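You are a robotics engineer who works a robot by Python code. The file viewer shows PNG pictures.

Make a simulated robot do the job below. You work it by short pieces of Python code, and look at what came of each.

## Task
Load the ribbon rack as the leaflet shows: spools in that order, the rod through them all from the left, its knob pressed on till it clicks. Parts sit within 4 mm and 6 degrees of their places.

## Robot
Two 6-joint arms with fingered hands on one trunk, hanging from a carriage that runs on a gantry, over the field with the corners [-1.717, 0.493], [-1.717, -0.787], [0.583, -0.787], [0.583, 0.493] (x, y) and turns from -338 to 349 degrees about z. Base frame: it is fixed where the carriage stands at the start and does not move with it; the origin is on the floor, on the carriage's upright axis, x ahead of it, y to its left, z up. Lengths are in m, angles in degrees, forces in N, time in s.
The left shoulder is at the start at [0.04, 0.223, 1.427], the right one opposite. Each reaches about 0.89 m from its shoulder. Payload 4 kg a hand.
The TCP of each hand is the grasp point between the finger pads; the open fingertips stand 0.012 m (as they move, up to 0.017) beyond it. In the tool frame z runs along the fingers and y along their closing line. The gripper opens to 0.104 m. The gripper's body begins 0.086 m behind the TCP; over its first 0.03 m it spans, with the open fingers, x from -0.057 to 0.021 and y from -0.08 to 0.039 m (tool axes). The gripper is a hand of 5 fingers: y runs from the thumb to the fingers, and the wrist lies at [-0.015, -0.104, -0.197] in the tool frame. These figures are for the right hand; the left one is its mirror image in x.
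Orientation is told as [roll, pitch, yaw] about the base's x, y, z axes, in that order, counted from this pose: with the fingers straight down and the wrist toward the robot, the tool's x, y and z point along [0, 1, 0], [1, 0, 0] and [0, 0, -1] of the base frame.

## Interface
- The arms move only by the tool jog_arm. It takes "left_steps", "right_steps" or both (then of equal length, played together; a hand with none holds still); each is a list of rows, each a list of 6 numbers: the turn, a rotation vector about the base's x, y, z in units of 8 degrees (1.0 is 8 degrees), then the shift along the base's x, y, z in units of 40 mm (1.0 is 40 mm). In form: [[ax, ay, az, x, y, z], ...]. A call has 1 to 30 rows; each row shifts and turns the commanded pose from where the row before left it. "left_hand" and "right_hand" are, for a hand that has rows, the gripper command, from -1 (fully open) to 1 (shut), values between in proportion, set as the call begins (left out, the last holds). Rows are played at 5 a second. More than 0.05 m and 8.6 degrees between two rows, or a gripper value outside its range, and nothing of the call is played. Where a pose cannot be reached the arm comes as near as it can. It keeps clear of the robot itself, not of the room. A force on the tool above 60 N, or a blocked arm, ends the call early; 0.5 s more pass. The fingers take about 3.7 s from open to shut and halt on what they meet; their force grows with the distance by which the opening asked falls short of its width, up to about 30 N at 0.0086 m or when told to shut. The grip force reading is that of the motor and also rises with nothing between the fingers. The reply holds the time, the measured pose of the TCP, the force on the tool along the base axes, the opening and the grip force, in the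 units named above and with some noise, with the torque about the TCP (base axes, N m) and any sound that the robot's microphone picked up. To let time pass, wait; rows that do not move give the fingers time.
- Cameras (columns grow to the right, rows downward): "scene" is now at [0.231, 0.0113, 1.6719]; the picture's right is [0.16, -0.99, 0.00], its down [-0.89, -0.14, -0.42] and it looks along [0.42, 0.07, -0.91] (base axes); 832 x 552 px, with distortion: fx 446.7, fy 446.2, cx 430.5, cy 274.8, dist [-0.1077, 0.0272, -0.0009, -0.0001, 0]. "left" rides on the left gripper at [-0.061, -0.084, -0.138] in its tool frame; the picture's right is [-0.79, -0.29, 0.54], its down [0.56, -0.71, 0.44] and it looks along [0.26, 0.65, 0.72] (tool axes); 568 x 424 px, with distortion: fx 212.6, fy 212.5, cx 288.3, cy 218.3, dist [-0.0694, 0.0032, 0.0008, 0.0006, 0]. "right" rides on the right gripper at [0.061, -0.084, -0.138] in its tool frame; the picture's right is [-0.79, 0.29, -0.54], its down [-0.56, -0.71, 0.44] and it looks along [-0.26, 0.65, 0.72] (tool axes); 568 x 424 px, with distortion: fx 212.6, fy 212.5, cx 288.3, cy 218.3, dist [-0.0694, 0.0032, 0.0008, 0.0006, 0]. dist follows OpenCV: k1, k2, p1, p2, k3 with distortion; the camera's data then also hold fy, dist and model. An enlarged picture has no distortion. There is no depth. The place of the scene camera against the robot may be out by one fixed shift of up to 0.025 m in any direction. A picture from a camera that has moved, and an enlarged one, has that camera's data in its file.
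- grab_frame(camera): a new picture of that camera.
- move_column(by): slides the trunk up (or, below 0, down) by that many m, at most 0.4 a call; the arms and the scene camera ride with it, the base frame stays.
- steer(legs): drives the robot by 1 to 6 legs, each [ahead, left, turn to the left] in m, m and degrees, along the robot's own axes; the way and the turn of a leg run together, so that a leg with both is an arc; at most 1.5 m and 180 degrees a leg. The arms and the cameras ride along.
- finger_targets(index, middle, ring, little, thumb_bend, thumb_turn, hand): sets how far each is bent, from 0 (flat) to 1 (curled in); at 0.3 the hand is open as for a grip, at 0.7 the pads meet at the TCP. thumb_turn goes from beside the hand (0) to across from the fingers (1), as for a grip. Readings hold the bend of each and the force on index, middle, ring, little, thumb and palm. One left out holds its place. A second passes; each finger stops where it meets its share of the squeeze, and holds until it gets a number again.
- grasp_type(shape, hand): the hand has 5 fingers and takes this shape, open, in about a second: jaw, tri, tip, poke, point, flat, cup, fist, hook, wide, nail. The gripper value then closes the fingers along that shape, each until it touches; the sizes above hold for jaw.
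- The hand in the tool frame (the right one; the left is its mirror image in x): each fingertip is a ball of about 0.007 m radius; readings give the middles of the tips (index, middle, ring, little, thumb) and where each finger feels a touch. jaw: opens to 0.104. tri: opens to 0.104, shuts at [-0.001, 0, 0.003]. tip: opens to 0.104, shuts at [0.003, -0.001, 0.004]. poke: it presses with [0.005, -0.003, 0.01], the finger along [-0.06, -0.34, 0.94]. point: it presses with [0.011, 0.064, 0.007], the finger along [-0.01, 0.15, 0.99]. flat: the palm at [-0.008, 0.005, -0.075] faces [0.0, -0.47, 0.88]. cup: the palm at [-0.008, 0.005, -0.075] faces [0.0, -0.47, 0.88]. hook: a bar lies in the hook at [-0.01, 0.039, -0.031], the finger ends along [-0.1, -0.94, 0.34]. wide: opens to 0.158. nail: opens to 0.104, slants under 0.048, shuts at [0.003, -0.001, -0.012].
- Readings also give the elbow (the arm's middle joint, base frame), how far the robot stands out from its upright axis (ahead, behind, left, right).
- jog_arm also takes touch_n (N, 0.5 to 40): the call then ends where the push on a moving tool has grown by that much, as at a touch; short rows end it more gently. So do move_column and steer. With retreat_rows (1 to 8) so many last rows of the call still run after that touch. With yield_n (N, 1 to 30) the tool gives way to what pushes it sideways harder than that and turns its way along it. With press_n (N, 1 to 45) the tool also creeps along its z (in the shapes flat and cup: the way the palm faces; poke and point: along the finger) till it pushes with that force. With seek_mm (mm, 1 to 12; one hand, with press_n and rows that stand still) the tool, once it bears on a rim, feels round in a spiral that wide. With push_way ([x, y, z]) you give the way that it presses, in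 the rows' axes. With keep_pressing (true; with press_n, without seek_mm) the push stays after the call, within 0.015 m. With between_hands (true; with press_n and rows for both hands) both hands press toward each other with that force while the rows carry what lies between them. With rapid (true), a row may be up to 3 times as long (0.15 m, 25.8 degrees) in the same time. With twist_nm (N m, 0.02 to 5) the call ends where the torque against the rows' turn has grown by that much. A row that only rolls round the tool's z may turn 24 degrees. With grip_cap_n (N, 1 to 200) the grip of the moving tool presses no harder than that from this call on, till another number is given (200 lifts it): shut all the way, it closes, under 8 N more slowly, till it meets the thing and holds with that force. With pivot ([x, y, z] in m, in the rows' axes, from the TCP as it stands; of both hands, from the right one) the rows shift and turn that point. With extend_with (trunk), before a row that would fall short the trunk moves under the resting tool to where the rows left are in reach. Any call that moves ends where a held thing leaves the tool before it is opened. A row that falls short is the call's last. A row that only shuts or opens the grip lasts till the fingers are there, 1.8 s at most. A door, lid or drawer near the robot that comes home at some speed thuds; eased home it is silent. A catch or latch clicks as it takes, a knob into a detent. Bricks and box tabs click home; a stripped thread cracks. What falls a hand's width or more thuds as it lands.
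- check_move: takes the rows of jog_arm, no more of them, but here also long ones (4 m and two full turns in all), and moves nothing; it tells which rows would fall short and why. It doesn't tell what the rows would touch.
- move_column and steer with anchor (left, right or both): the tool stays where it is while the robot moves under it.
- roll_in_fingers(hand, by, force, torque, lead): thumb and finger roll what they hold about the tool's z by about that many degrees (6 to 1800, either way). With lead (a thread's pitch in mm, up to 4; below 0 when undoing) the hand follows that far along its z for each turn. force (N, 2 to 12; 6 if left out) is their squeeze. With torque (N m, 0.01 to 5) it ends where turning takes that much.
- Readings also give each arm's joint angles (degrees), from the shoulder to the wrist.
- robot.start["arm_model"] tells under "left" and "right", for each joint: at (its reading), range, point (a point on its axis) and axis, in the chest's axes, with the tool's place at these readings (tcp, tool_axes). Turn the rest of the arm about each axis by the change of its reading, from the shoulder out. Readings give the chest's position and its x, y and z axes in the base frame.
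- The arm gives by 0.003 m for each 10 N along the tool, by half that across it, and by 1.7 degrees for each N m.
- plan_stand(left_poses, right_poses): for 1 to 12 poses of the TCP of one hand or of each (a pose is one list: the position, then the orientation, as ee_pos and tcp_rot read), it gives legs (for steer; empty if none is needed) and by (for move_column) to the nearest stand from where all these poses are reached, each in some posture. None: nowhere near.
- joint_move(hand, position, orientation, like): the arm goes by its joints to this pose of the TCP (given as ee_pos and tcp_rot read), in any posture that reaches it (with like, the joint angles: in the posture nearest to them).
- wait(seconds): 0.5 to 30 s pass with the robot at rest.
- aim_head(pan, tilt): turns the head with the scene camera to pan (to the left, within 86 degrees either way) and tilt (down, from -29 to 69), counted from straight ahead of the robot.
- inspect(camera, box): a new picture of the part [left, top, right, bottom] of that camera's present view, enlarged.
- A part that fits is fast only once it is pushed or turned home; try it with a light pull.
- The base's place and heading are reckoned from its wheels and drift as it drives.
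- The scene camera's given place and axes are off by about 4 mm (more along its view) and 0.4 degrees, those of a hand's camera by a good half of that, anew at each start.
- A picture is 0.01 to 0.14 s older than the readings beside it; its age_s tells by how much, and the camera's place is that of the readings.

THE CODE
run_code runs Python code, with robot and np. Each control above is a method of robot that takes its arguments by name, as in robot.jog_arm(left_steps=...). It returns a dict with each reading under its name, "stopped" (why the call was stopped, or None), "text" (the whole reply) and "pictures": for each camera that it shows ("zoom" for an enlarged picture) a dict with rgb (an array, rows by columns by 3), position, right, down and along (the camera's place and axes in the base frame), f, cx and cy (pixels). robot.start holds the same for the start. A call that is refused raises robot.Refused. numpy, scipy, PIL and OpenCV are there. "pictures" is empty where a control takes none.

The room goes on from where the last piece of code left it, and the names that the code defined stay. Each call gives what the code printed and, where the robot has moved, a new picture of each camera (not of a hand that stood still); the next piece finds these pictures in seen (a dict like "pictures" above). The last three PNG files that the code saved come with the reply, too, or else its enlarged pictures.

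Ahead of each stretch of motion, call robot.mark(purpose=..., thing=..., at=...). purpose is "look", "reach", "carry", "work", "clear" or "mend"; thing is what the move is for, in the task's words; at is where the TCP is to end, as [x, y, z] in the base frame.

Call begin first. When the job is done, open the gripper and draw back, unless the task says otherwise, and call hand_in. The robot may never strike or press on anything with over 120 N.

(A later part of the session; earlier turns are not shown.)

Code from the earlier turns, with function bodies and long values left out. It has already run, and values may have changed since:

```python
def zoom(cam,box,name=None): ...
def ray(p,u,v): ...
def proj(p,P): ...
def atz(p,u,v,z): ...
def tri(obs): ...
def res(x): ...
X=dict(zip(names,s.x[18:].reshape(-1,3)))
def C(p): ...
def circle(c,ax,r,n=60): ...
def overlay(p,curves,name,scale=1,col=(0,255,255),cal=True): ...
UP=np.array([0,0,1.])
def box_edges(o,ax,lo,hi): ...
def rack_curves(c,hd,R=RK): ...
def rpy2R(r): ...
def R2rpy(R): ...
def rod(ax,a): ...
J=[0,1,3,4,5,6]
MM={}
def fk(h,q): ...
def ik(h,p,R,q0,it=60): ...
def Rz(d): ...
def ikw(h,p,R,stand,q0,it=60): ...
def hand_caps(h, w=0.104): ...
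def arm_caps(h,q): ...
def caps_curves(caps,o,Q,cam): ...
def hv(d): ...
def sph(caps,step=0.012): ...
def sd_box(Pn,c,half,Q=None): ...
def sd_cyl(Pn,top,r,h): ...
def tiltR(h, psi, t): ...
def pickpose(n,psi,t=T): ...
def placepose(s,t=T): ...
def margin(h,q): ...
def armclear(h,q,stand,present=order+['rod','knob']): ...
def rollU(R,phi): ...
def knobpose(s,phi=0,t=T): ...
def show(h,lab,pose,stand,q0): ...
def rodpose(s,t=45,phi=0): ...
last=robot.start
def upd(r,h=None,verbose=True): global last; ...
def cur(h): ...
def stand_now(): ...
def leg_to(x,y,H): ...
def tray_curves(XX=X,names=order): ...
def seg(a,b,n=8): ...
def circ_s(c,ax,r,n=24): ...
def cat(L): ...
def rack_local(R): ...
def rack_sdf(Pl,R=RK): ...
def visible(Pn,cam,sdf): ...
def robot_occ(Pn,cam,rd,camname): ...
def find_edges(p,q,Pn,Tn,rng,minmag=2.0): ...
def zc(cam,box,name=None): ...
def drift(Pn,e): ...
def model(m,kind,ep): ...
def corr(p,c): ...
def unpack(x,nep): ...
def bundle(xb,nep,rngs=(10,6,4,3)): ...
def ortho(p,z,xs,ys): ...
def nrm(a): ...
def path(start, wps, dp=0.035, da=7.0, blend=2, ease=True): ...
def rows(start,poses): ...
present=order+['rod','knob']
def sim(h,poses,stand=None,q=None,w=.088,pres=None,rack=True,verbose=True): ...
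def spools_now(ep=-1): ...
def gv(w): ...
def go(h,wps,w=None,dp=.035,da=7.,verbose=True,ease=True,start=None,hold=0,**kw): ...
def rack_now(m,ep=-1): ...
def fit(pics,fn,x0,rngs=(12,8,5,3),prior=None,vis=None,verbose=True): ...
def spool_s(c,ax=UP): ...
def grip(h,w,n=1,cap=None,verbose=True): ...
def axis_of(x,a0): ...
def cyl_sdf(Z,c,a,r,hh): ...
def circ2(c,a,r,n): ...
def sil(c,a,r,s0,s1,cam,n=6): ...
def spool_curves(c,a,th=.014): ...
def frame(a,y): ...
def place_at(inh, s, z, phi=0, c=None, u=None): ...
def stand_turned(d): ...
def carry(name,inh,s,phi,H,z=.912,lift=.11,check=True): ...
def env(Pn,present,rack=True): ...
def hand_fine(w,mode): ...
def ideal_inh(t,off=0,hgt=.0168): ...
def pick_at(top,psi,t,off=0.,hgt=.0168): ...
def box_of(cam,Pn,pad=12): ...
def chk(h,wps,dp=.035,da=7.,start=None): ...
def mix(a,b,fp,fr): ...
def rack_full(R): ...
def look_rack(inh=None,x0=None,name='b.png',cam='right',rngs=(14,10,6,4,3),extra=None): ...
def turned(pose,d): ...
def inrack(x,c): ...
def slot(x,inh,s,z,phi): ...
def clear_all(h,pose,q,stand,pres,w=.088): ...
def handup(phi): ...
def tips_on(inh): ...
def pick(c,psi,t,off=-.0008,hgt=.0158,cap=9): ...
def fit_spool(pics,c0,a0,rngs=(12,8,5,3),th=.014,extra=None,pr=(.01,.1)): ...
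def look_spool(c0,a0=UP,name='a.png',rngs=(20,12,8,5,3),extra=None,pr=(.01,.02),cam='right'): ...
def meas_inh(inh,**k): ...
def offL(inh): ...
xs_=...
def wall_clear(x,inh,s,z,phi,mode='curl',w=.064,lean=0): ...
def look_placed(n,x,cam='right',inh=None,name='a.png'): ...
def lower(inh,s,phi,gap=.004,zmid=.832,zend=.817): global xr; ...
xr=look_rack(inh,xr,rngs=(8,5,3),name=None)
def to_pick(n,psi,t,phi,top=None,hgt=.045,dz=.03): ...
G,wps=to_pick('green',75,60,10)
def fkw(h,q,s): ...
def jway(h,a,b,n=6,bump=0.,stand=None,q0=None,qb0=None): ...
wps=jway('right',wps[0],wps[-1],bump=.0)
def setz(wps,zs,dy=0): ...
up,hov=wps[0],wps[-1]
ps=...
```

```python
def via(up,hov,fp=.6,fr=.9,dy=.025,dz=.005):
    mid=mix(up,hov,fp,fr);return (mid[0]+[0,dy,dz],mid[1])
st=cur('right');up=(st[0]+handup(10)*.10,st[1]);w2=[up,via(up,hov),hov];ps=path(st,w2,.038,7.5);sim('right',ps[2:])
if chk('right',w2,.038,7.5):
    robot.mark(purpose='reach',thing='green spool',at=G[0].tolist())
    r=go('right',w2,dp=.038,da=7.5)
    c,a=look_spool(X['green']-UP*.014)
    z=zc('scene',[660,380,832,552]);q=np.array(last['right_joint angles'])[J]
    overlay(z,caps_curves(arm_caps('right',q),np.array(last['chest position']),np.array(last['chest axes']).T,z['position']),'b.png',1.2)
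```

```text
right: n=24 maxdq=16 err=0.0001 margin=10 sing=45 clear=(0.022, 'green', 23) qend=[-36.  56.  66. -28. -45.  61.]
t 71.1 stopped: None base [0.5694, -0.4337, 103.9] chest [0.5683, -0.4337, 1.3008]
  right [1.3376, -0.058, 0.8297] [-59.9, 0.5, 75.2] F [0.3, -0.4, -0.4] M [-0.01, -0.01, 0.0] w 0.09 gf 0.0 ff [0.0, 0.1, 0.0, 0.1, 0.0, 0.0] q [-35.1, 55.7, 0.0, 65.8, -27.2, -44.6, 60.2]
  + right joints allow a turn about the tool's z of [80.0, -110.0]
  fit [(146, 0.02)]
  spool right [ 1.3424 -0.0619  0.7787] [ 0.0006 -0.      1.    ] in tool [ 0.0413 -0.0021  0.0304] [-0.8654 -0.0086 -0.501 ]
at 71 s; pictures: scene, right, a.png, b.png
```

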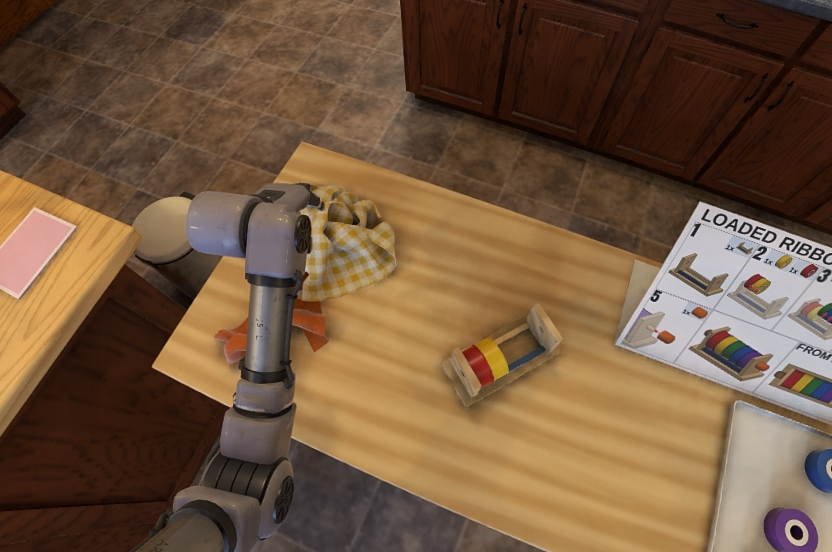

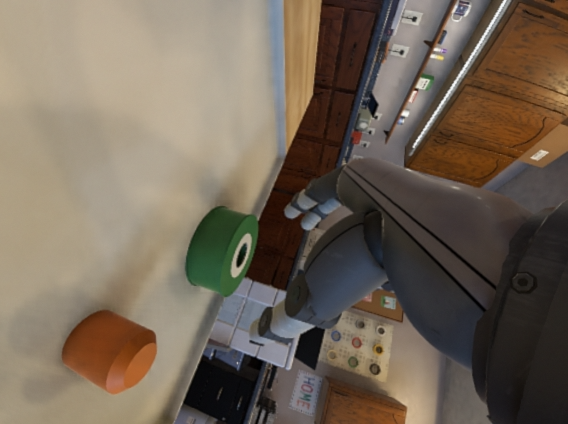

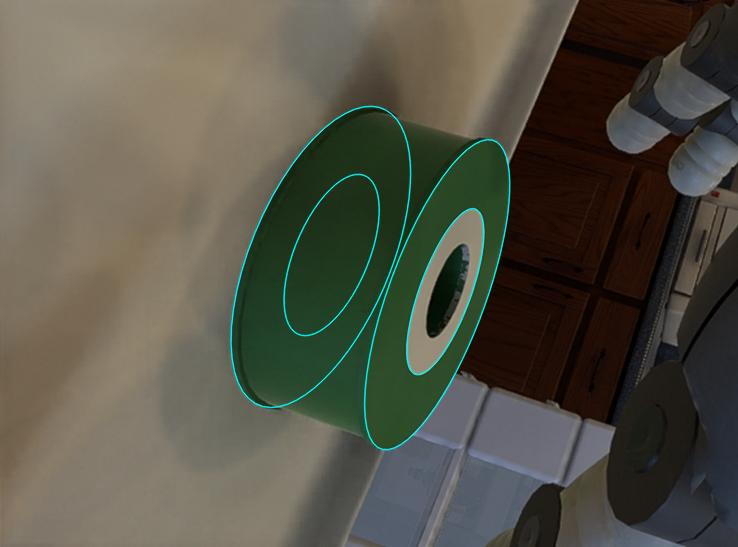

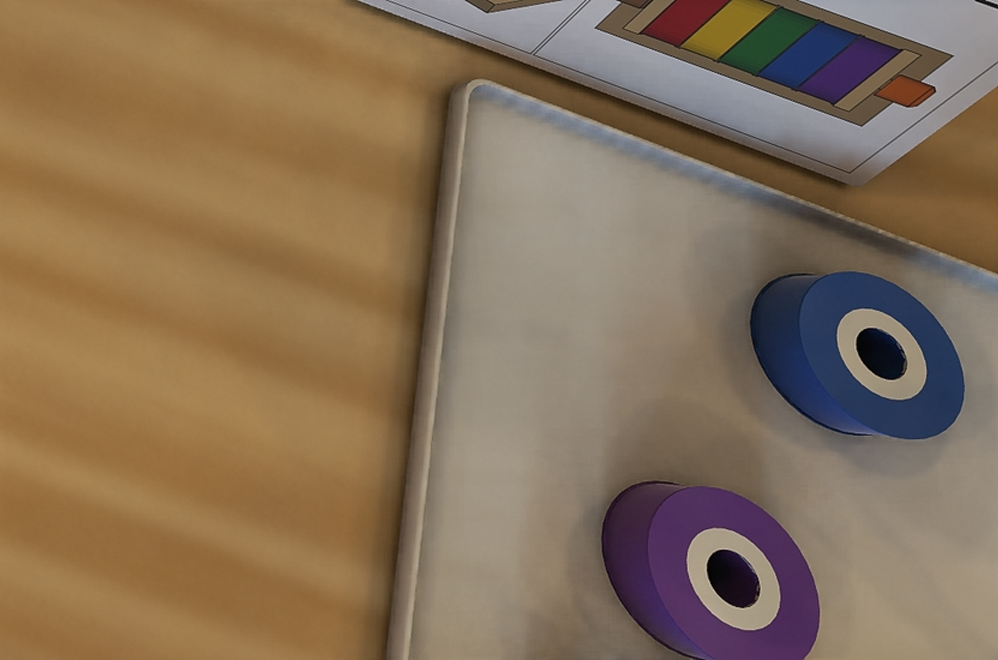

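```python
def pick(c,psi,t,off=.0005,hgt=.016,cap=9):
    G=pick_at(c+UP*.014,psi,t,off,hgt);inh=(G[1].T@(c-G[0]),G[1].T@UP)
    r=go('right',[G],dp=.015,touch_n=2.5)
    if r['stopped']: p,R=cur('right');inh=(R.T@(c-p),R.T@UP)
    inh=meas_inh(inh);tips_on(inh)
    if r['stopped'] or abs(offL(inh))>.003: print('not closed');return inh
    grip('right',0,cap=cap);inh=meas_inh(inh);tips_on(inh);return inh
inh=pick(c,75,60,off=.001)
```

```text
t 73.5 stopped: None base [0.5694, -0.4338, 103.9] chest [0.5684, -0.4337, 1.3008]
  right [1.3369, -0.0608, 0.783] [-60.0, -0.2, 75.0] F [-0.4, 0.4, -0.6] M [-0.03, 0.01, -0.02] w 0.09 gf 0.0 ff [0.0, 0.0, 0.1, 0.1, 0.0, 0.1] q [-24.3, 47.6, 0.0, 52.2, -40.5, -37.5, 63.0]
  + right joints allow a turn about the tool's z of [60.0, -100.0]
  fit [(107, 0.45)]
  spool right [ 1.3413 -0.0622  0.7787] [0.0008 0.0027 1.    ] in tool [ 0.0014 -0.0002  0.0061] [-0.866   0.0063 -0.5   ]
  tips (along axis, toward hand, y): [(-5.4, 6.3, 52.5), (11.2, -3.5, 51.5), (3.3, 1.8, -52.1)]
t 75.4 stopped: None base [0.5694, -0.4337, 103.9] chest [0.5683, -0.4336, 1.3008]
  right [1.3368, -0.0605, 0.7832] [-60.0, -0.1, 75.2] F [0.0, 0.4, -0.2] M [-0.02, 0.0, 0.0] w 0.0643 gf 8.9 ff [3.7, 4.6, 0.0, 0.0, 8.1, 0.0] q [-24.3, 47.7, 0.0, 52.3, -40.4, -37.5, 62.9]
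  + left_mean force [-0.16, -0.03, 0.04]
  + right_mean force [0.13, 0.03, 0.01]
  + right_touch [[0.0079, 0.0338, 0.0051], [-0.0095, 0.0342, 0.0041], None, None, [-0.0001, -0.0343, 0.0042]]
  + right joints allow a turn about the tool's z of [60.0, -100.0]
  tips [[0.0095, 0.0392, 0.0042], [-0.0102, 0.039, 0.0049], [-0.0258, -0.007, -0.0597], [-0.042, -0.0097, -0.066], [0.0007, -0.0394, 0.0023]] [0.45, 0.45, 0.98, 0.99, 0.45, 0.99]
  fit [(94, 0.43)]
  spool right [ 1.3409 -0.0614  0.7787] [-0.0017  0.0066  1.    ] in tool [0.0018 0.0002 0.0059] [-0.8643  0.0077 -0.5028]
  tips (along axis, toward hand, y): [(-5.5, 5.3, 39.0), (11.2, -5.2, 38.8), (2.5, 2.5, -39.6)]
at 75 s; pictures: scene, right, a.png
```

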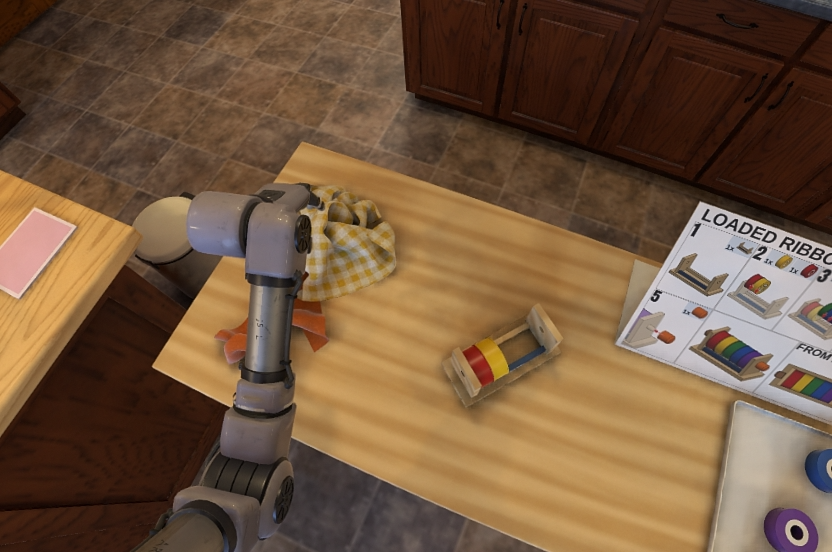

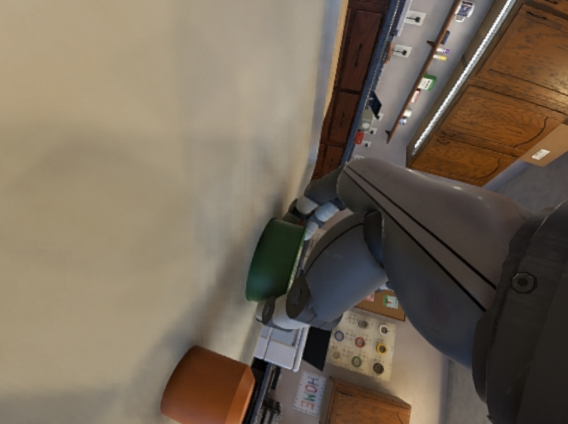

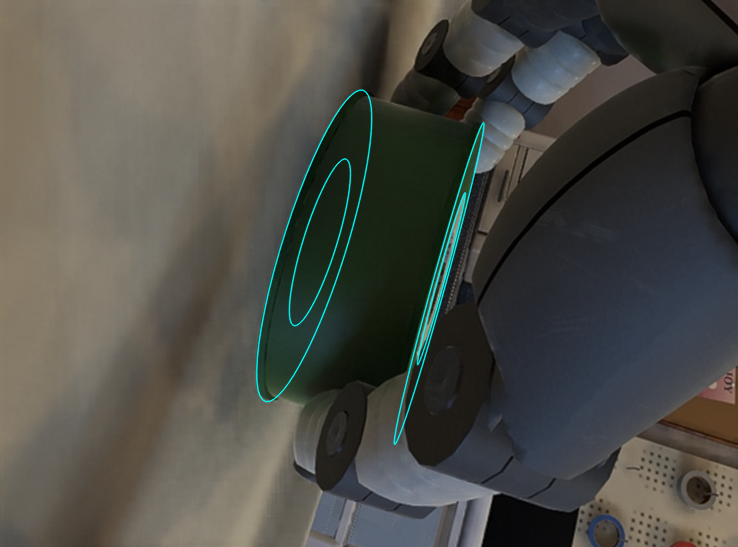

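```python
r=upd(robot.finger_targets(ring=0,little=0,hand='right'),'right');print(r['right_fingertips'],r['right_bend'],r['right_shape'])
inh=meas_inh(inh);tips_on(inh)
```

```text
t 76.7 stopped: None base [0.5694, -0.4337, 103.9] chest [0.5683, -0.4336, 1.3008]
  right [1.3369, -0.0607, 0.7832] [-60.0, -0.1, 75.2] F [-0.2, -0.4, 0.2] M [0.0, 0.03, 0.01] w 0.064 gf 8.6 ff [3.9, 4.7, 0.0, 0.0, 8.8, 0.0] q [-24.3, 47.7, 0.0, 52.2, -40.4, -37.5, 62.9]
  + left_mean force [-0.03, -0.05, 0.01]
  + right_mean force [0.07, -0.03, 0.16]
  + right_touch [[0.0077, 0.0335, 0.0047], [-0.01, 0.0344, 0.0038], None, None, [0.0002, -0.034, 0.0028]]
[[0.0095, 0.0392, 0.0042], [-0.0102, 0.039, 0.0049], [-0.0262, -0.0072, -0.0504], [-0.0419, -0.0105, -0.0579], [0.0007, -0.0394, 0.0023]] [0.45, 0.45, 0.93, 0.94, 0.46, 0.99] fingers
  fit [(93, 0.44)]
  spool right [ 1.3411 -0.0616  0.7786] [-0.0015  0.0065  1.    ] in tool [0.0018 0.0002 0.006 ] [-0.8644  0.0077 -0.5027]
  tips (along axis, toward hand, y): [(-5.4, 5.4, 39.0), (11.2, -5.1, 38.8), (2.5, 2.6, -39.6)]
at 77 s; pictures: scene, a.png
```

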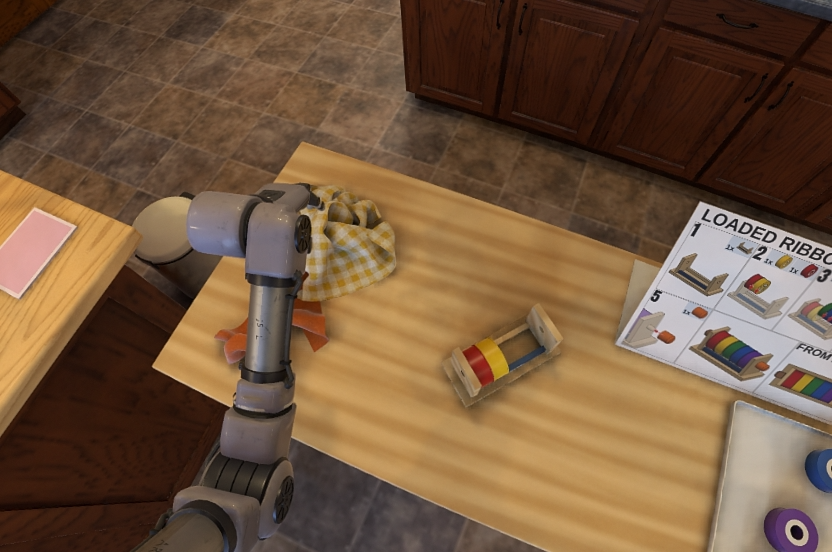

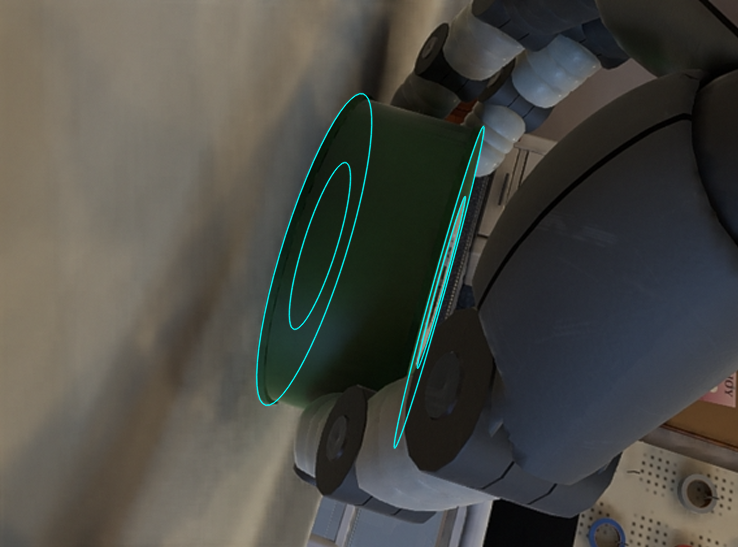

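```python
print(r['text'][-400:])
present.remove('green')
robot.mark(purpose='carry',thing='green spool',at=slot(xr,inh,-.001,.82,25)[0].tolist())
st=cur('right');r=go('right',[(st[0]+UP*.025,st[1])],dp=.010);print(r['right_fingertips'],r['right_bend'])
inh=meas_inh(inh);tips_on(inh)
```

```text
-0.034, 0.0028]]
right_joint angles: [-24.3, 47.7, 0.0, 52.2, -40.4, -37.5, 62.9]
right_elbow: [1.0369, -0.3477, 1.0798]
trunk travel left (down, up): [-0.474, 0.326]
robot x, y, heading: [0.5694, -0.4337, 103.9]
stands out: [0.638, 0.106, 0.329, 0.874]
chest position: [0.5683, -0.4336, 1.3008]
chest axes: [[-0.2391, 0.971, 0.0], [-0.971, -0.2391, 0.0], [0.0, 0.0, 1.0]]
head pan, tilt: [9.1, 65.0]
t 78.0 stopped: None base [0.5694, -0.4337, 103.9] chest [0.5682, -0.4337, 1.3008]
  right [1.3396, -0.0619, 0.8075] [-59.9, -0.2, 75.0] F [0.3, 0.4, -0.5] M [-0.01, -0.02, -0.02] w 0.064 gf 8.5 ff [3.9, 4.8, 0.0, 0.0, 8.6, 0.1] q [-30.3, 51.6, 0.0, 59.9, -33.4, -41.5, 61.4]
  + right_touch [[0.0081, 0.0339, 0.005], [-0.01, 0.0343, 0.0044], None, None, [0.0007, -0.0332, 0.003]]
  + right joints allow a turn about the tool's z of [70.0, -110.0]
[[0.0095, 0.0392, 0.0042], [-0.0102, 0.039, 0.0049], [-0.0266, -0.0059, -0.0465], [-0.0426, -0.0102, -0.0568], [0.0007, -0.0394, 0.0023]] [0.45, 0.45, 0.9, 0.92, 0.46, 0.99]
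  fit [(97, 0.29)]
  spool right [ 1.3431 -0.0614  0.8031] [-0.0062  0.001   1.    ] in tool [0.0022 0.0014 0.0051] [-0.862   0.0028 -0.5069]
  tips (along axis, toward hand, y): [(-5.8, 4.4, 37.8), (10.9, -6.2, 37.6), (2.6, 1.6, -40.8)]
at 78 s; pictures: scene, right, a.png
```

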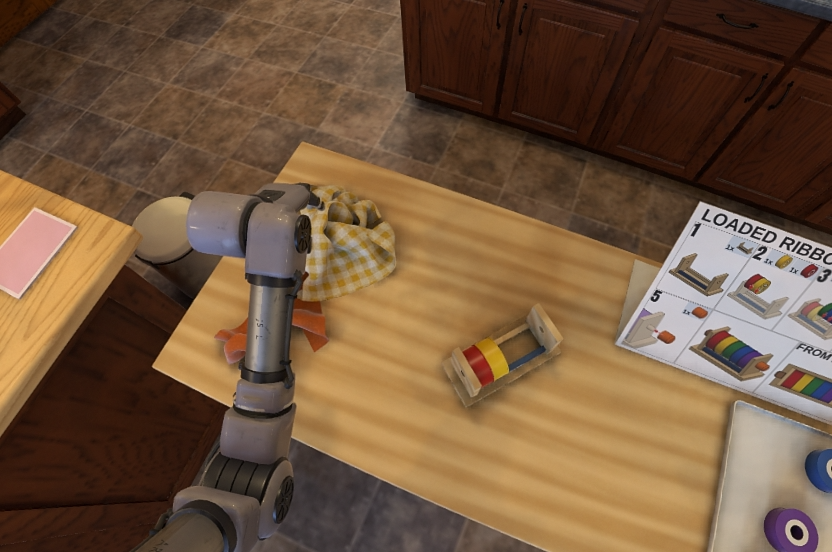

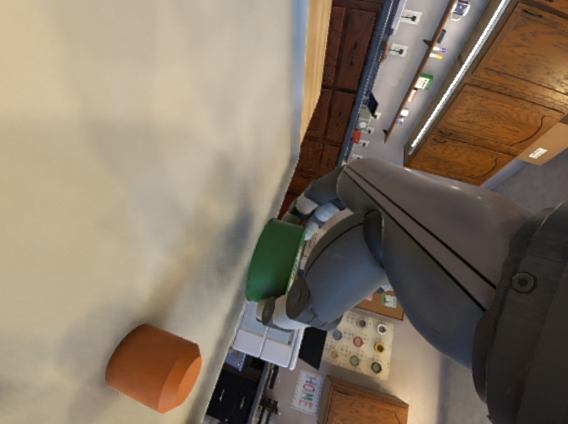

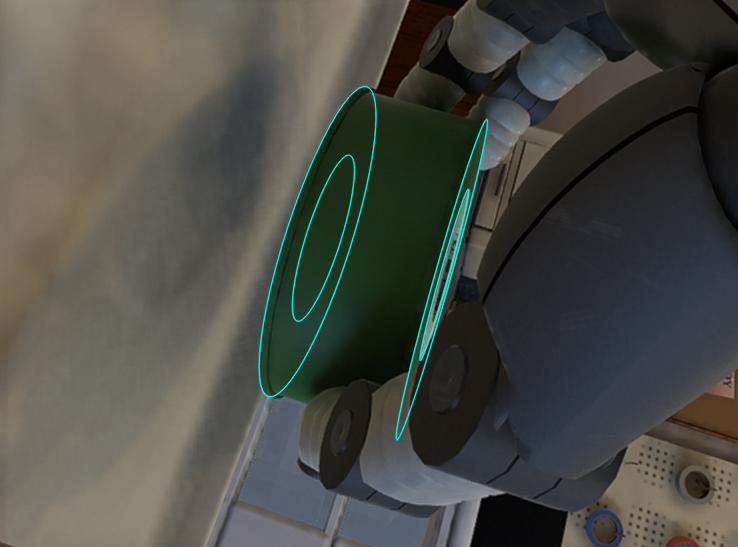

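```python
def survey(inh):
    global xr,xs_
    inh=meas_inh(inh);tips_on(inh);xr=look_rack(inh,xr);xs_=look_rack(inh,xs_,cam='scene',name=None)
    p,R=cur('right');c=p+R@inh[0];a=R@inh[1];print('hand cam',inrack(xr,c),rod(UP,xr[3]).T@a)
    c2,a2=look_spool(c+xs_[:3]-xr[:3],a,'c.png',(14,8,5,3),cam='scene',pr=(.005,.1));print('scene',inrack(xs_,c2),rod(UP,xs_[3]).T@a2);return inh
for phi in (15,20,25,30): print(phi,wall_clear(xr,inh,-.0015,.8205,phi,'flat'),wall_clear(xr,inh,-.0015,.8205,phi,'open'))
st=cur('right');up=(st[0]+UP*.03,st[1]);pre=slot(xr,inh,.002,.91,24);wps=[up,via(pre,up,dz=.0),pre]
sim('right',path(st,wps,.035,6.5),w=.064)
if chk('right',wps,.035,6.5):
    r=go('right',wps,dp=.035,da=6.5);print(r['right_fingertips'],r['right_bend'])
    if not r['stopped']: inh=survey(inh)
```

```text
15 (-3.8, array([-0.0518,  0.0481, -0.0605])) (-7.4, array([-0.0505,  0.0446, -0.057 ]))
20 (-1.6, array([-0.0525,  0.052 , -0.058 ])) (-6.0, array([-0.051,  0.048, -0.054]))
25 (-0.3, array([-0.045,  0.018, -0.076])) (-6.0, array([-0.0519,  0.0496, -0.046 ]))
30 (-1.0, array([-0.044 ,  0.0054, -0.0838])) (-5.2, array([-0.0519,  0.0496, -0.046 ]))
right: n=28 maxdq=8 err=0.0001 margin=11 sing=44 clear=(0.026, 'rack', 26) qend=[  0.   6. 115.  63. -76. -25.]
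t 84.0 stopped: None base [0.5694, -0.4338, 103.9] chest [0.5684, -0.4336, 1.3008]
  right [0.5494, 0.0278, 0.9106] [30.0, -24.2, 141.0] F [-0.2, 0.1, -1.2] M [0.0, -0.01, 0.01] w 0.064 gf 8.4 ff [3.7, 4.5, 0.1, 0.1, 8.6, 0.0] q [0.7, 5.3, 0.0, 114.7, 61.9, -75.6, -24.6]
  + right_touch [[0.0081, 0.0327, 0.0047], [-0.0104, 0.0342, 0.0043], None, None, [0.0002, -0.0345, 0.0023]]
  + right joints allow a turn about the tool's z of [30.0, -70.0]
[[0.0095, 0.0392, 0.0042], [-0.0102, 0.039, 0.0049], [-0.0266, -0.0059, -0.0465], [-0.0426, -0.0102, -0.0568], [0.0007, -0.0394, 0.0023]] [0.45, 0.45, 0.9, 0.92, 0.46, 0.99]
  fit [(91, 0.17)]
  spool right [0.5453 0.0256 0.906 ] [0.6328 0.7741 0.0163] in tool [ 0.0012 -0.0002  0.0064] [-0.8575  0.0025 -0.5144]
  tips (along axis, toward hand, y): [(-5.9, 6.2, 39.4), (10.7, -4.6, 39.2), (2.5, 3.3, -39.2)]
  fit [(119, 0.24)]
  rack right [ 0.5452  0.023  -0.0025] 51.56753845798441
  fit [(103, 0.25)]
  rack scene [0.5427 0.0214 0.0002] 51.554420156398876
hand cam [0.0021 0.0016 0.9085] [ 0.9998 -0.0145  0.0163]
  fit [(139, 0.18)]
  spool scene [0.543  0.0241 0.9072] [0.6341 0.7729 0.0219] in tool [0.0039 0.0011 0.0071] [-0.8545  0.0032 -0.5195]
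scene [0.0023 0.0015 0.907 ] [ 0.9996 -0.016   0.0219]
at 84 s; pictures: scene, right, a.png, b.png, c.png
```

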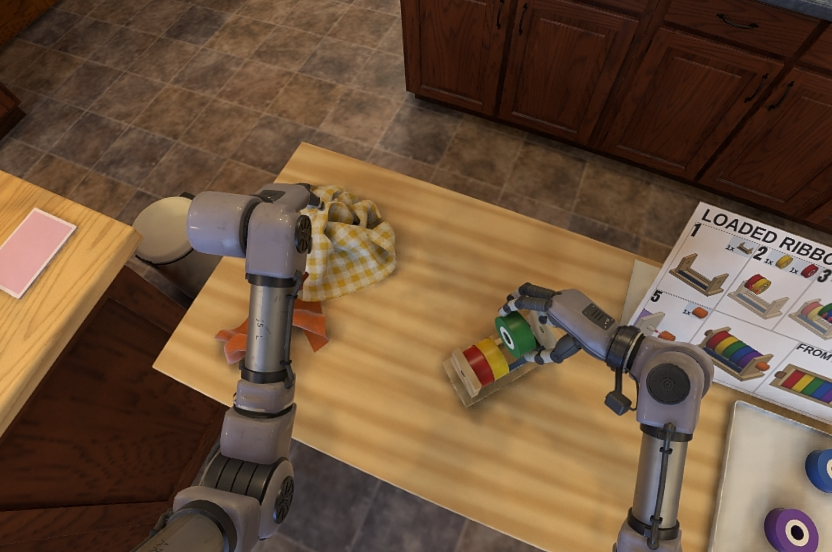

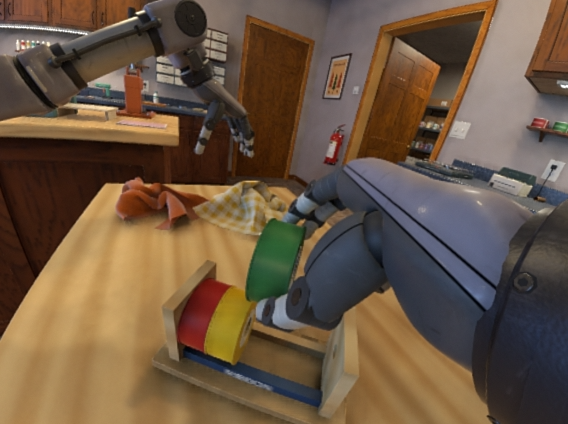

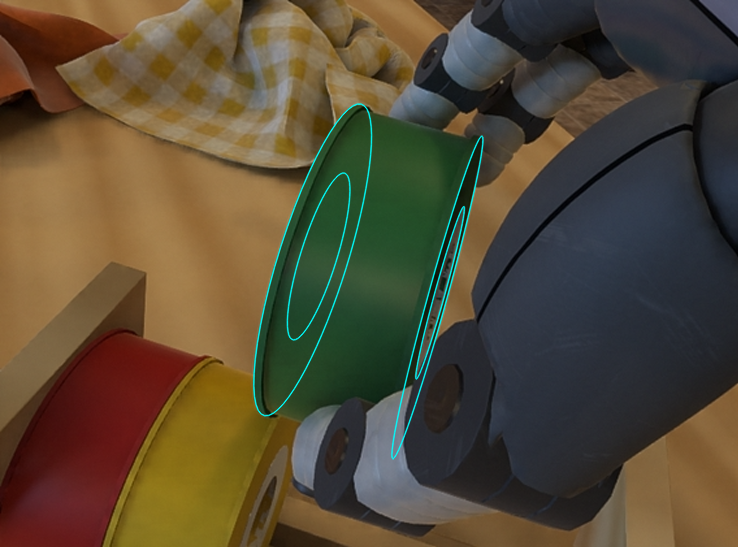

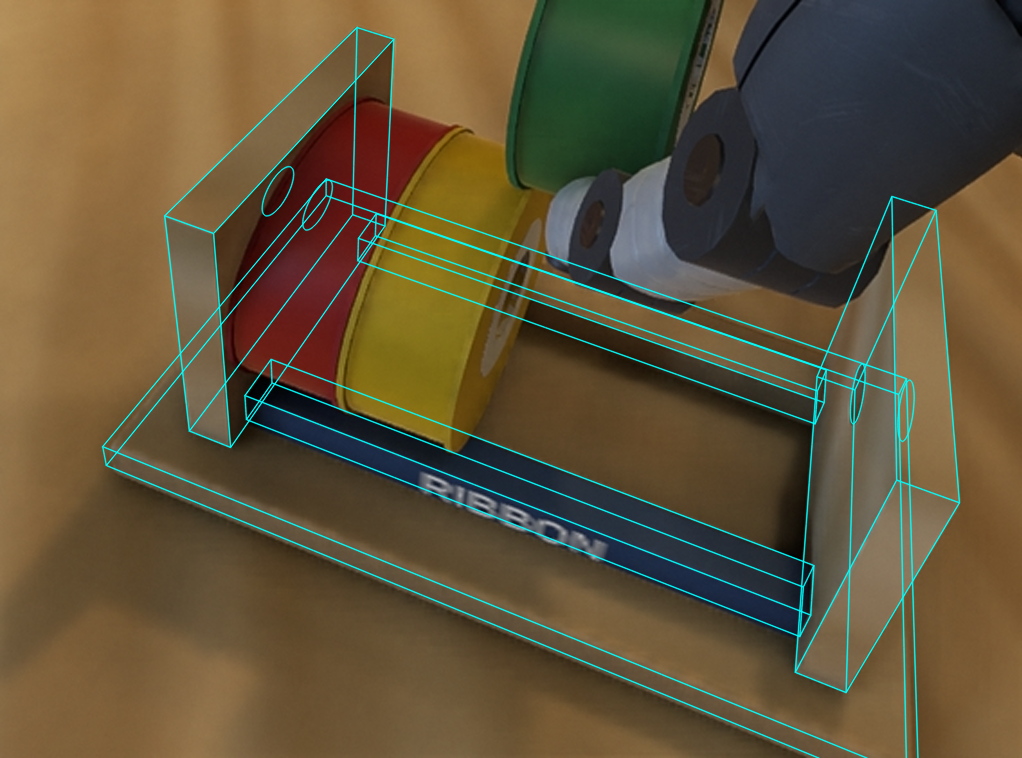

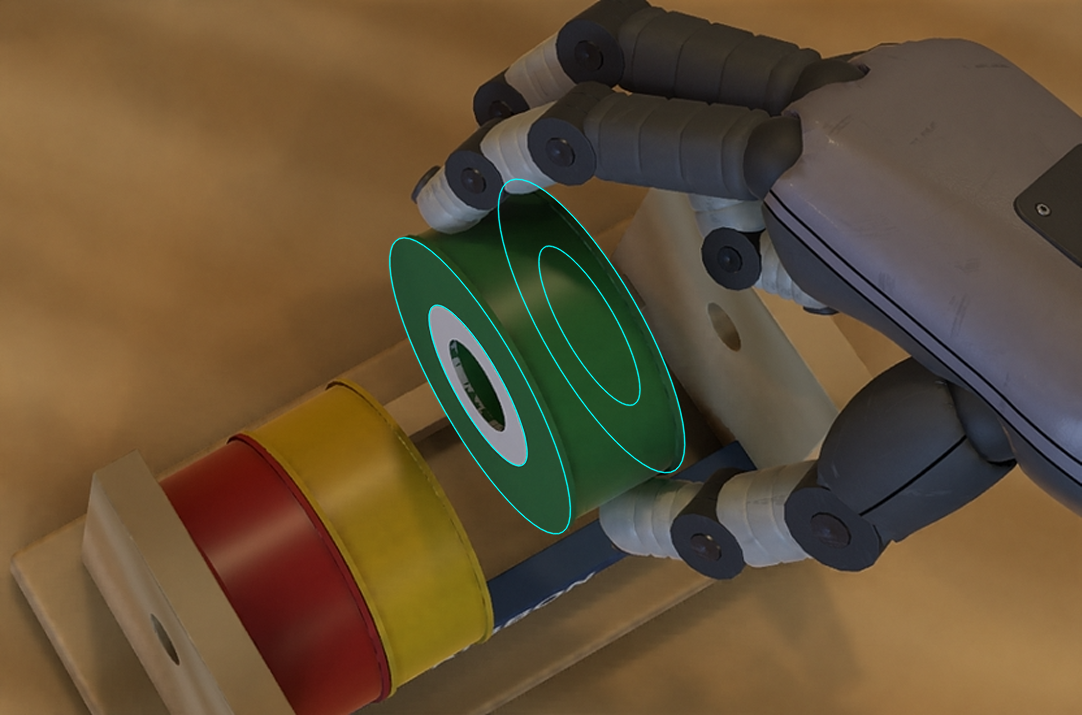

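```python
r=upd(robot.finger_targets(ring=0,little=0,hand='right'),'right');print(r['right_fingertips'],r['right_bend'],r['right_shape'])
```

```text
t 85.3 stopped: None base [0.5694, -0.4337, 103.9] chest [0.5683, -0.4337, 1.3008]
  right [0.5499, 0.0277, 0.9103] [30.0, -24.1, 140.9] F [-0.1, -0.2, -0.6] M [-0.01, -0.01, 0.01] w 0.064 gf 9.2 ff [3.8, 4.5, 0.0, 0.0, 8.7, 0.0] q [0.6, 5.4, 0.0, 114.7, 61.8, -75.5, -24.5]
  + left_mean force [-0.09, 0.19, 0.09]
  + right_mean force [0.16, 0.03, -0.63]
  + right_touch [[0.0086, 0.0344, 0.005], [-0.0096, 0.0338, 0.0039], None, None, [-0.0004, -0.0339, 0.0033]]
[[0.0095, 0.0392, 0.0042], [-0.0102, 0.039, 0.0049], [-0.0253, -0.0022, -0.0379], [-0.0421, -0.008, -0.0454], [0.0007, -0.0394, 0.0023]] [0.45, 0.45, 0.84, 0.86, 0.46, 0.99] fingers
at 85 s; pictures: scene
```

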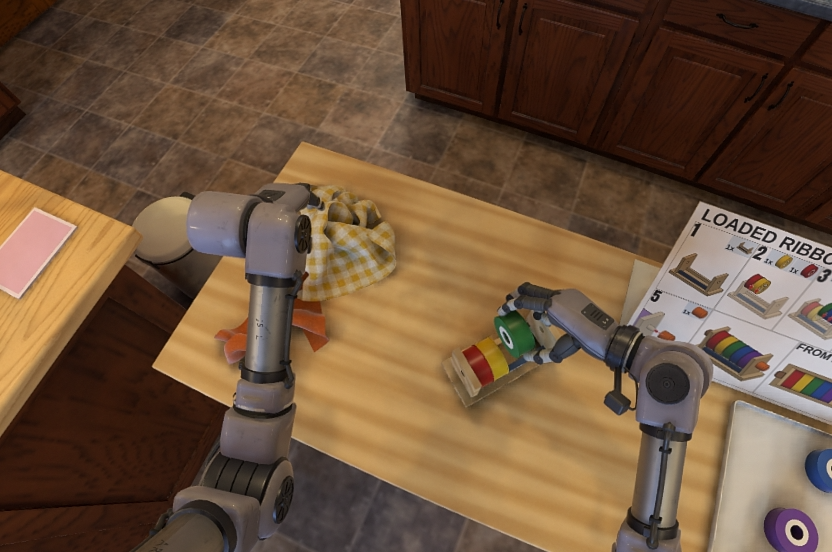

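```python
for i in range(16):
    r=upd(robot.finger_targets(ring=0,little=0,hand='right'),verbose=False);print(r['time'],r['right_bend'],r['right_finger forces'],r['right_fingertips'][2:4])
    if max(r['right_bend'][2:4])<.04 or r['right_finger forces'][4]<6 or max(r['right_finger forces'][2:4])>.8: break
```

```text
86.6 [0.45, 0.45, 0.78, 0.8, 0.46, 0.99] [3.7, 4.6, 0.0, 0.0, 8.6, 0.0] [[-0.0266, 0.0049, -0.0275], [-0.0433, -0.0014, -0.0349]]
87.9 [0.45, 0.45, 0.72, 0.74, 0.49, 0.99] [3.8, 4.7, 0.0, 0.0, 8.8, 0.1] [[-0.0281, 0.0149, -0.0174], [-0.0451, 0.0089, -0.0281]]
89.2 [0.45, 0.45, 0.58, 0.67, 0.49, 0.99] [3.9, 4.8, 0.1, 0.0, 9.2, 0.1] [[-0.029, 0.0286, -0.0106], [-0.047, 0.0178, -0.022]]
90.5 [0.45, 0.45, 0.44, 0.55, 0.48, 0.99] [3.8, 4.8, 0.0, 0.1, 8.7, 0.0] [[-0.0302, 0.043, -0.0071], [-0.0501, 0.0304, -0.0201]]
91.7 [0.46, 0.45, 0.31, 0.46, 0.47, 0.99] [3.6, 4.5, 0.0, 0.1, 8.4, 0.0] [[-0.0311, 0.0605, -0.008], [-0.0525, 0.0423, -0.0206]]
92.8 [0.46, 0.46, 0.21, 0.35, 0.46, 0.99] [3.5, 4.5, 0.0, 0.0, 8.1, 0.1] [[-0.0333, 0.0717, -0.0122], [-0.054, 0.053, -0.0226]]
94.1 [0.46, 0.46, 0.16, 0.18, 0.52, 0.99] [3.7, 4.8, 0.1, 0.1, 8.9, 0.0] [[-0.0333, 0.0792, -0.0129], [-0.0571, 0.0636, -0.0278]]
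95.1 [0.46, 0.46, 0.12, 0.09, 0.57, 0.99] [3.7, 4.7, 0.0, 0.0, 8.9, 0.1] [[-0.0342, 0.0832, -0.0148], [-0.0575, 0.0702, -0.0318]]
96.1 [0.46, 0.46, 0.09, 0.09, 0.46, 0.99] [3.6, 4.4, 0.0, 0.1, 8.2, 0.0] [[-0.0341, 0.0879, -0.0173], [-0.0578, 0.07, -0.0329]]
97.0 [0.46, 0.46, 0.05, 0.09, 0.57, 0.99] [3.9, 4.7, 0.0, 0.1, 8.9, 0.0] [[-0.0349, 0.0922, -0.0199], [-0.0578, 0.07, -0.0329]]
97.9 [0.46, 0.46, 0.05, 0.09, 0.57, 0.99] [3.8, 4.8, 0.0, 0.1, 9.0, 0.1] [[-0.0349, 0.0922, -0.0199], [-0.0578, 0.07, -0.0329]]
98.8 [0.46, 0.46, 0.05, 0.09, 0.57, 0.99] [3.8, 4.7, 0.0, 0.0, 8.9, 0.0] [[-0.0349, 0.0922, -0.0199], [-0.0578, 0.07, -0.0329]]
99.7 [0.46, 0.46, 0.05, 0.09, 0.57, 0.99] [3.8, 4.7, 0.0, 0.0, 8.9, 0.1] [[-0.0349, 0.0922, -0.0199], [-0.0578, 0.07, -0.0329]]
100.6 [0.46, 0.46, 0.05, 0.09, 0.57, 0.99] [3.8, 4.7, 0.1, 0.1, 8.9, 0.1] [[-0.0349, 0.0922, -0.0199], [-0.0578, 0.07, -0.0329]]
101.5 [0.46, 0.46, 0.05, 0.09, 0.57, 0.99] [3.7, 4.6, 0.1, 0.0, 8.9, 0.1] [[-0.0349, 0.0922, -0.0199], [-0.0578, 0.07, -0.0329]]
102.4 [0.46, 0.46, 0.05, 0.09, 0.57, 0.99] [3.8, 4.8, 0.0, 0.1, 9.0, 0.0] [[-0.0349, 0.0922, -0.0199], [-0.0578, 0.07, -0.0329]]
at 102 s; pictures: scene
```

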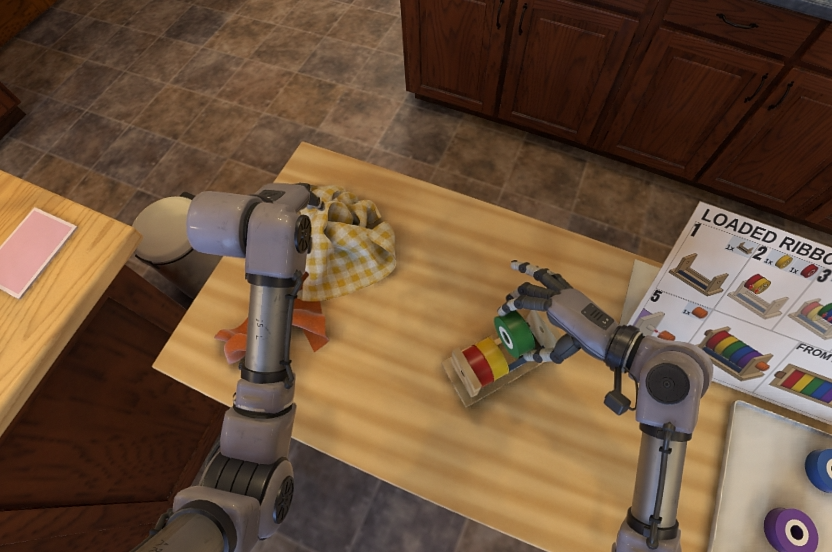

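```python
_hf=hand_fine
def hand_fine(w,mode):
    caps=_hf(w,mode)
    if mode=='flat':
        t=last['right_fingertips'];caps[-2]=(caps[-2][0],np.array(t[2]),.0085);caps[-1]=(caps[-1][0],np.array(t[3]),.0075)
    return caps
inh=survey(inh)
for phi in (20,25,28,31,35): print(phi,wall_clear(xr,inh,-.0015,.8205,phi,'flat'))
v=look_placed('yellow',xr,inh=inh)
z=zc('scene',[480,245,660,380]);p,R=cur('right');overlay(z,caps_curves(hand_fine(.064,'flat')[10:],p+xs_[:3]-xr[:3],R,z['position']),'b.png',1.4);
```

```text
fit [(88, 1.07)]
  spool right [0.5463 0.025  0.9057] [ 0.6376  0.7703 -0.0043] in tool [ 0.0014 -0.0009  0.0062] [-0.8661 -0.01   -0.4998]
  tips (along axis, toward hand, y): [(-6.4, 5.8, 40.1), (10.3, -4.7, 39.9), (3.0, 3.0, -38.5)]
  fit [(122, 0.26)]
  rack right [ 0.5471  0.0226 -0.0026] 51.49460609186979
  fit [(105, 0.24)]
  rack scene [0.5422 0.0213 0.0004] 51.61135042880463
hand cam [0.0014 0.0021 0.9082] [ 0.9998 -0.0194 -0.0043]
  fit [(138, 0.17)]
  spool scene [0.5413 0.0238 0.9075] [0.6371 0.7705 0.0223] in tool [0.0052 0.0027 0.008 ] [-0.8539  0.0014 -0.5205]
scene [0.0013 0.0022 0.9071] [ 0.9995 -0.0209  0.0223]
20 (-3.3, array([-0.0528,  0.0471, -0.0539]))
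25 (-1.5, array([-0.0535,  0.0504, -0.0509]))
28 (0.0, array([-0.0535,  0.0504, -0.0509]))
31 (1.2, array([-0.0542,  0.0537, -0.0479]))
35 (-0.2, array([-0.0436, -0.0009, -0.0877]))
  fit [(116, 0.17)]
  spool right [ 0.5283 -0.0009  0.8171] [ 0.6186  0.7857 -0.0057] in tool [-0.0113 -0.0392  0.0911] [-0.8717  0.0118 -0.4899]
yellow [-0.03    0.0001  0.8197] [ 1.      0.0051 -0.0057]
at 102 s; pictures: c.png, a.png, b.png
```

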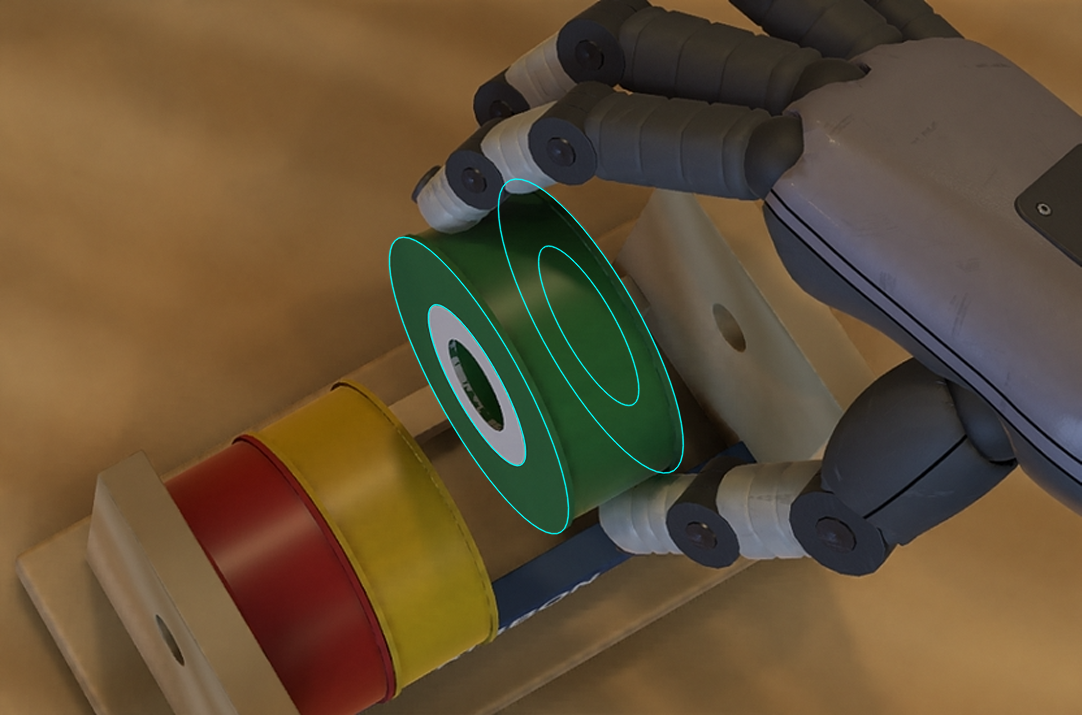

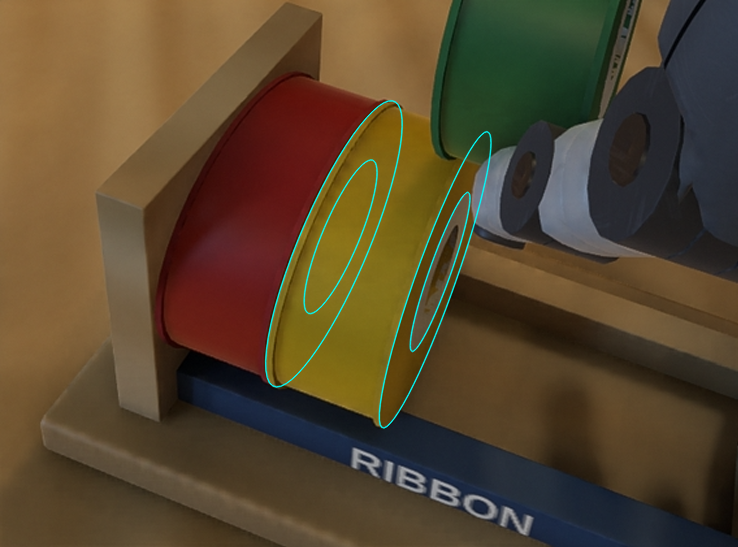

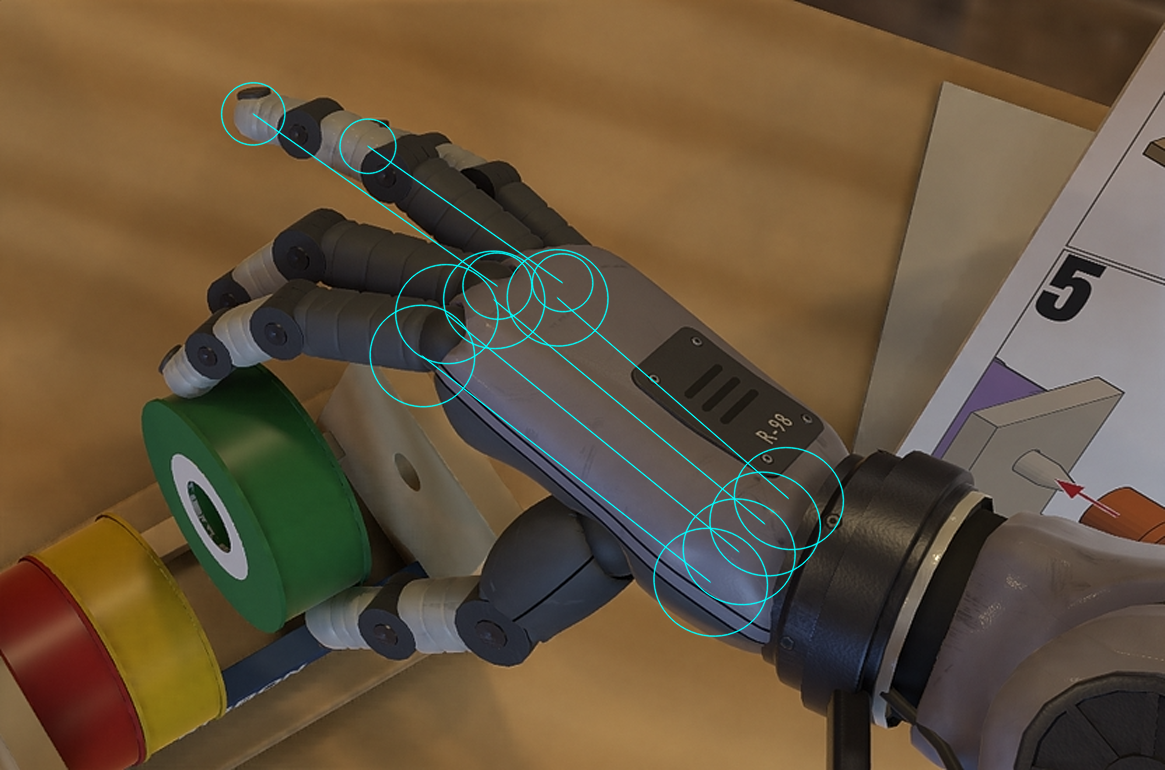

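```python
inh=(np.array([.0012,-.0004,.0064]),np.array([-.862,.002,-.507]))
r=lower(inh,-.0013,27,zmid=.836,zend=.8185)
```

```text
fit [(74, 0.27)]
  rack right [ 0.5476  0.0233 -0.005 ] 51.36125457332845
[-0.0022 -0.0006  0.8372] [0.2, -0.1, -0.7]
t 106.7 stopped: stopped in row 9 (right hand): the force on the tool changed by as much as was asked; the commanded pose now lies on the row's line, as far along as the tool got base [0.5694, -0.4337, 103.9] chest [0.5683, -0.4336, 1.3008]
  right [0.552, 0.0251, 0.8206] [30.4, -26.7, 141.5] F [0.2, 0.4, -0.4] M [-0.01, 0.03, 0.01] w 0.064 gf 9.1 ff [4.2, 5.4, 0.0, 0.0, 8.9, 0.0] q [-0.5, 6.2, 0.0, 99.1, 70.2, -67.6, -42.3]
  + right_touch [[0.0079, 0.0337, 0.0047], [-0.0108, 0.0339, 0.004], None, None, [-0.0002, -0.0339, 0.0027]]
  + right joints allow a turn about the tool's z of [50.0, -80.0]
  + stopped in row 9 (right hand) the force on the tool changed by as much as was asked; the commanded pose now lies on the row's line, as far along as the tool got
  fit [(68, 0.3)]
  rack right [ 0.5478  0.0232 -0.0039] 51.391135344686255
[-0.0002 -0.0002  0.8199]
at 107 s; pictures: scene, right, b.png
```

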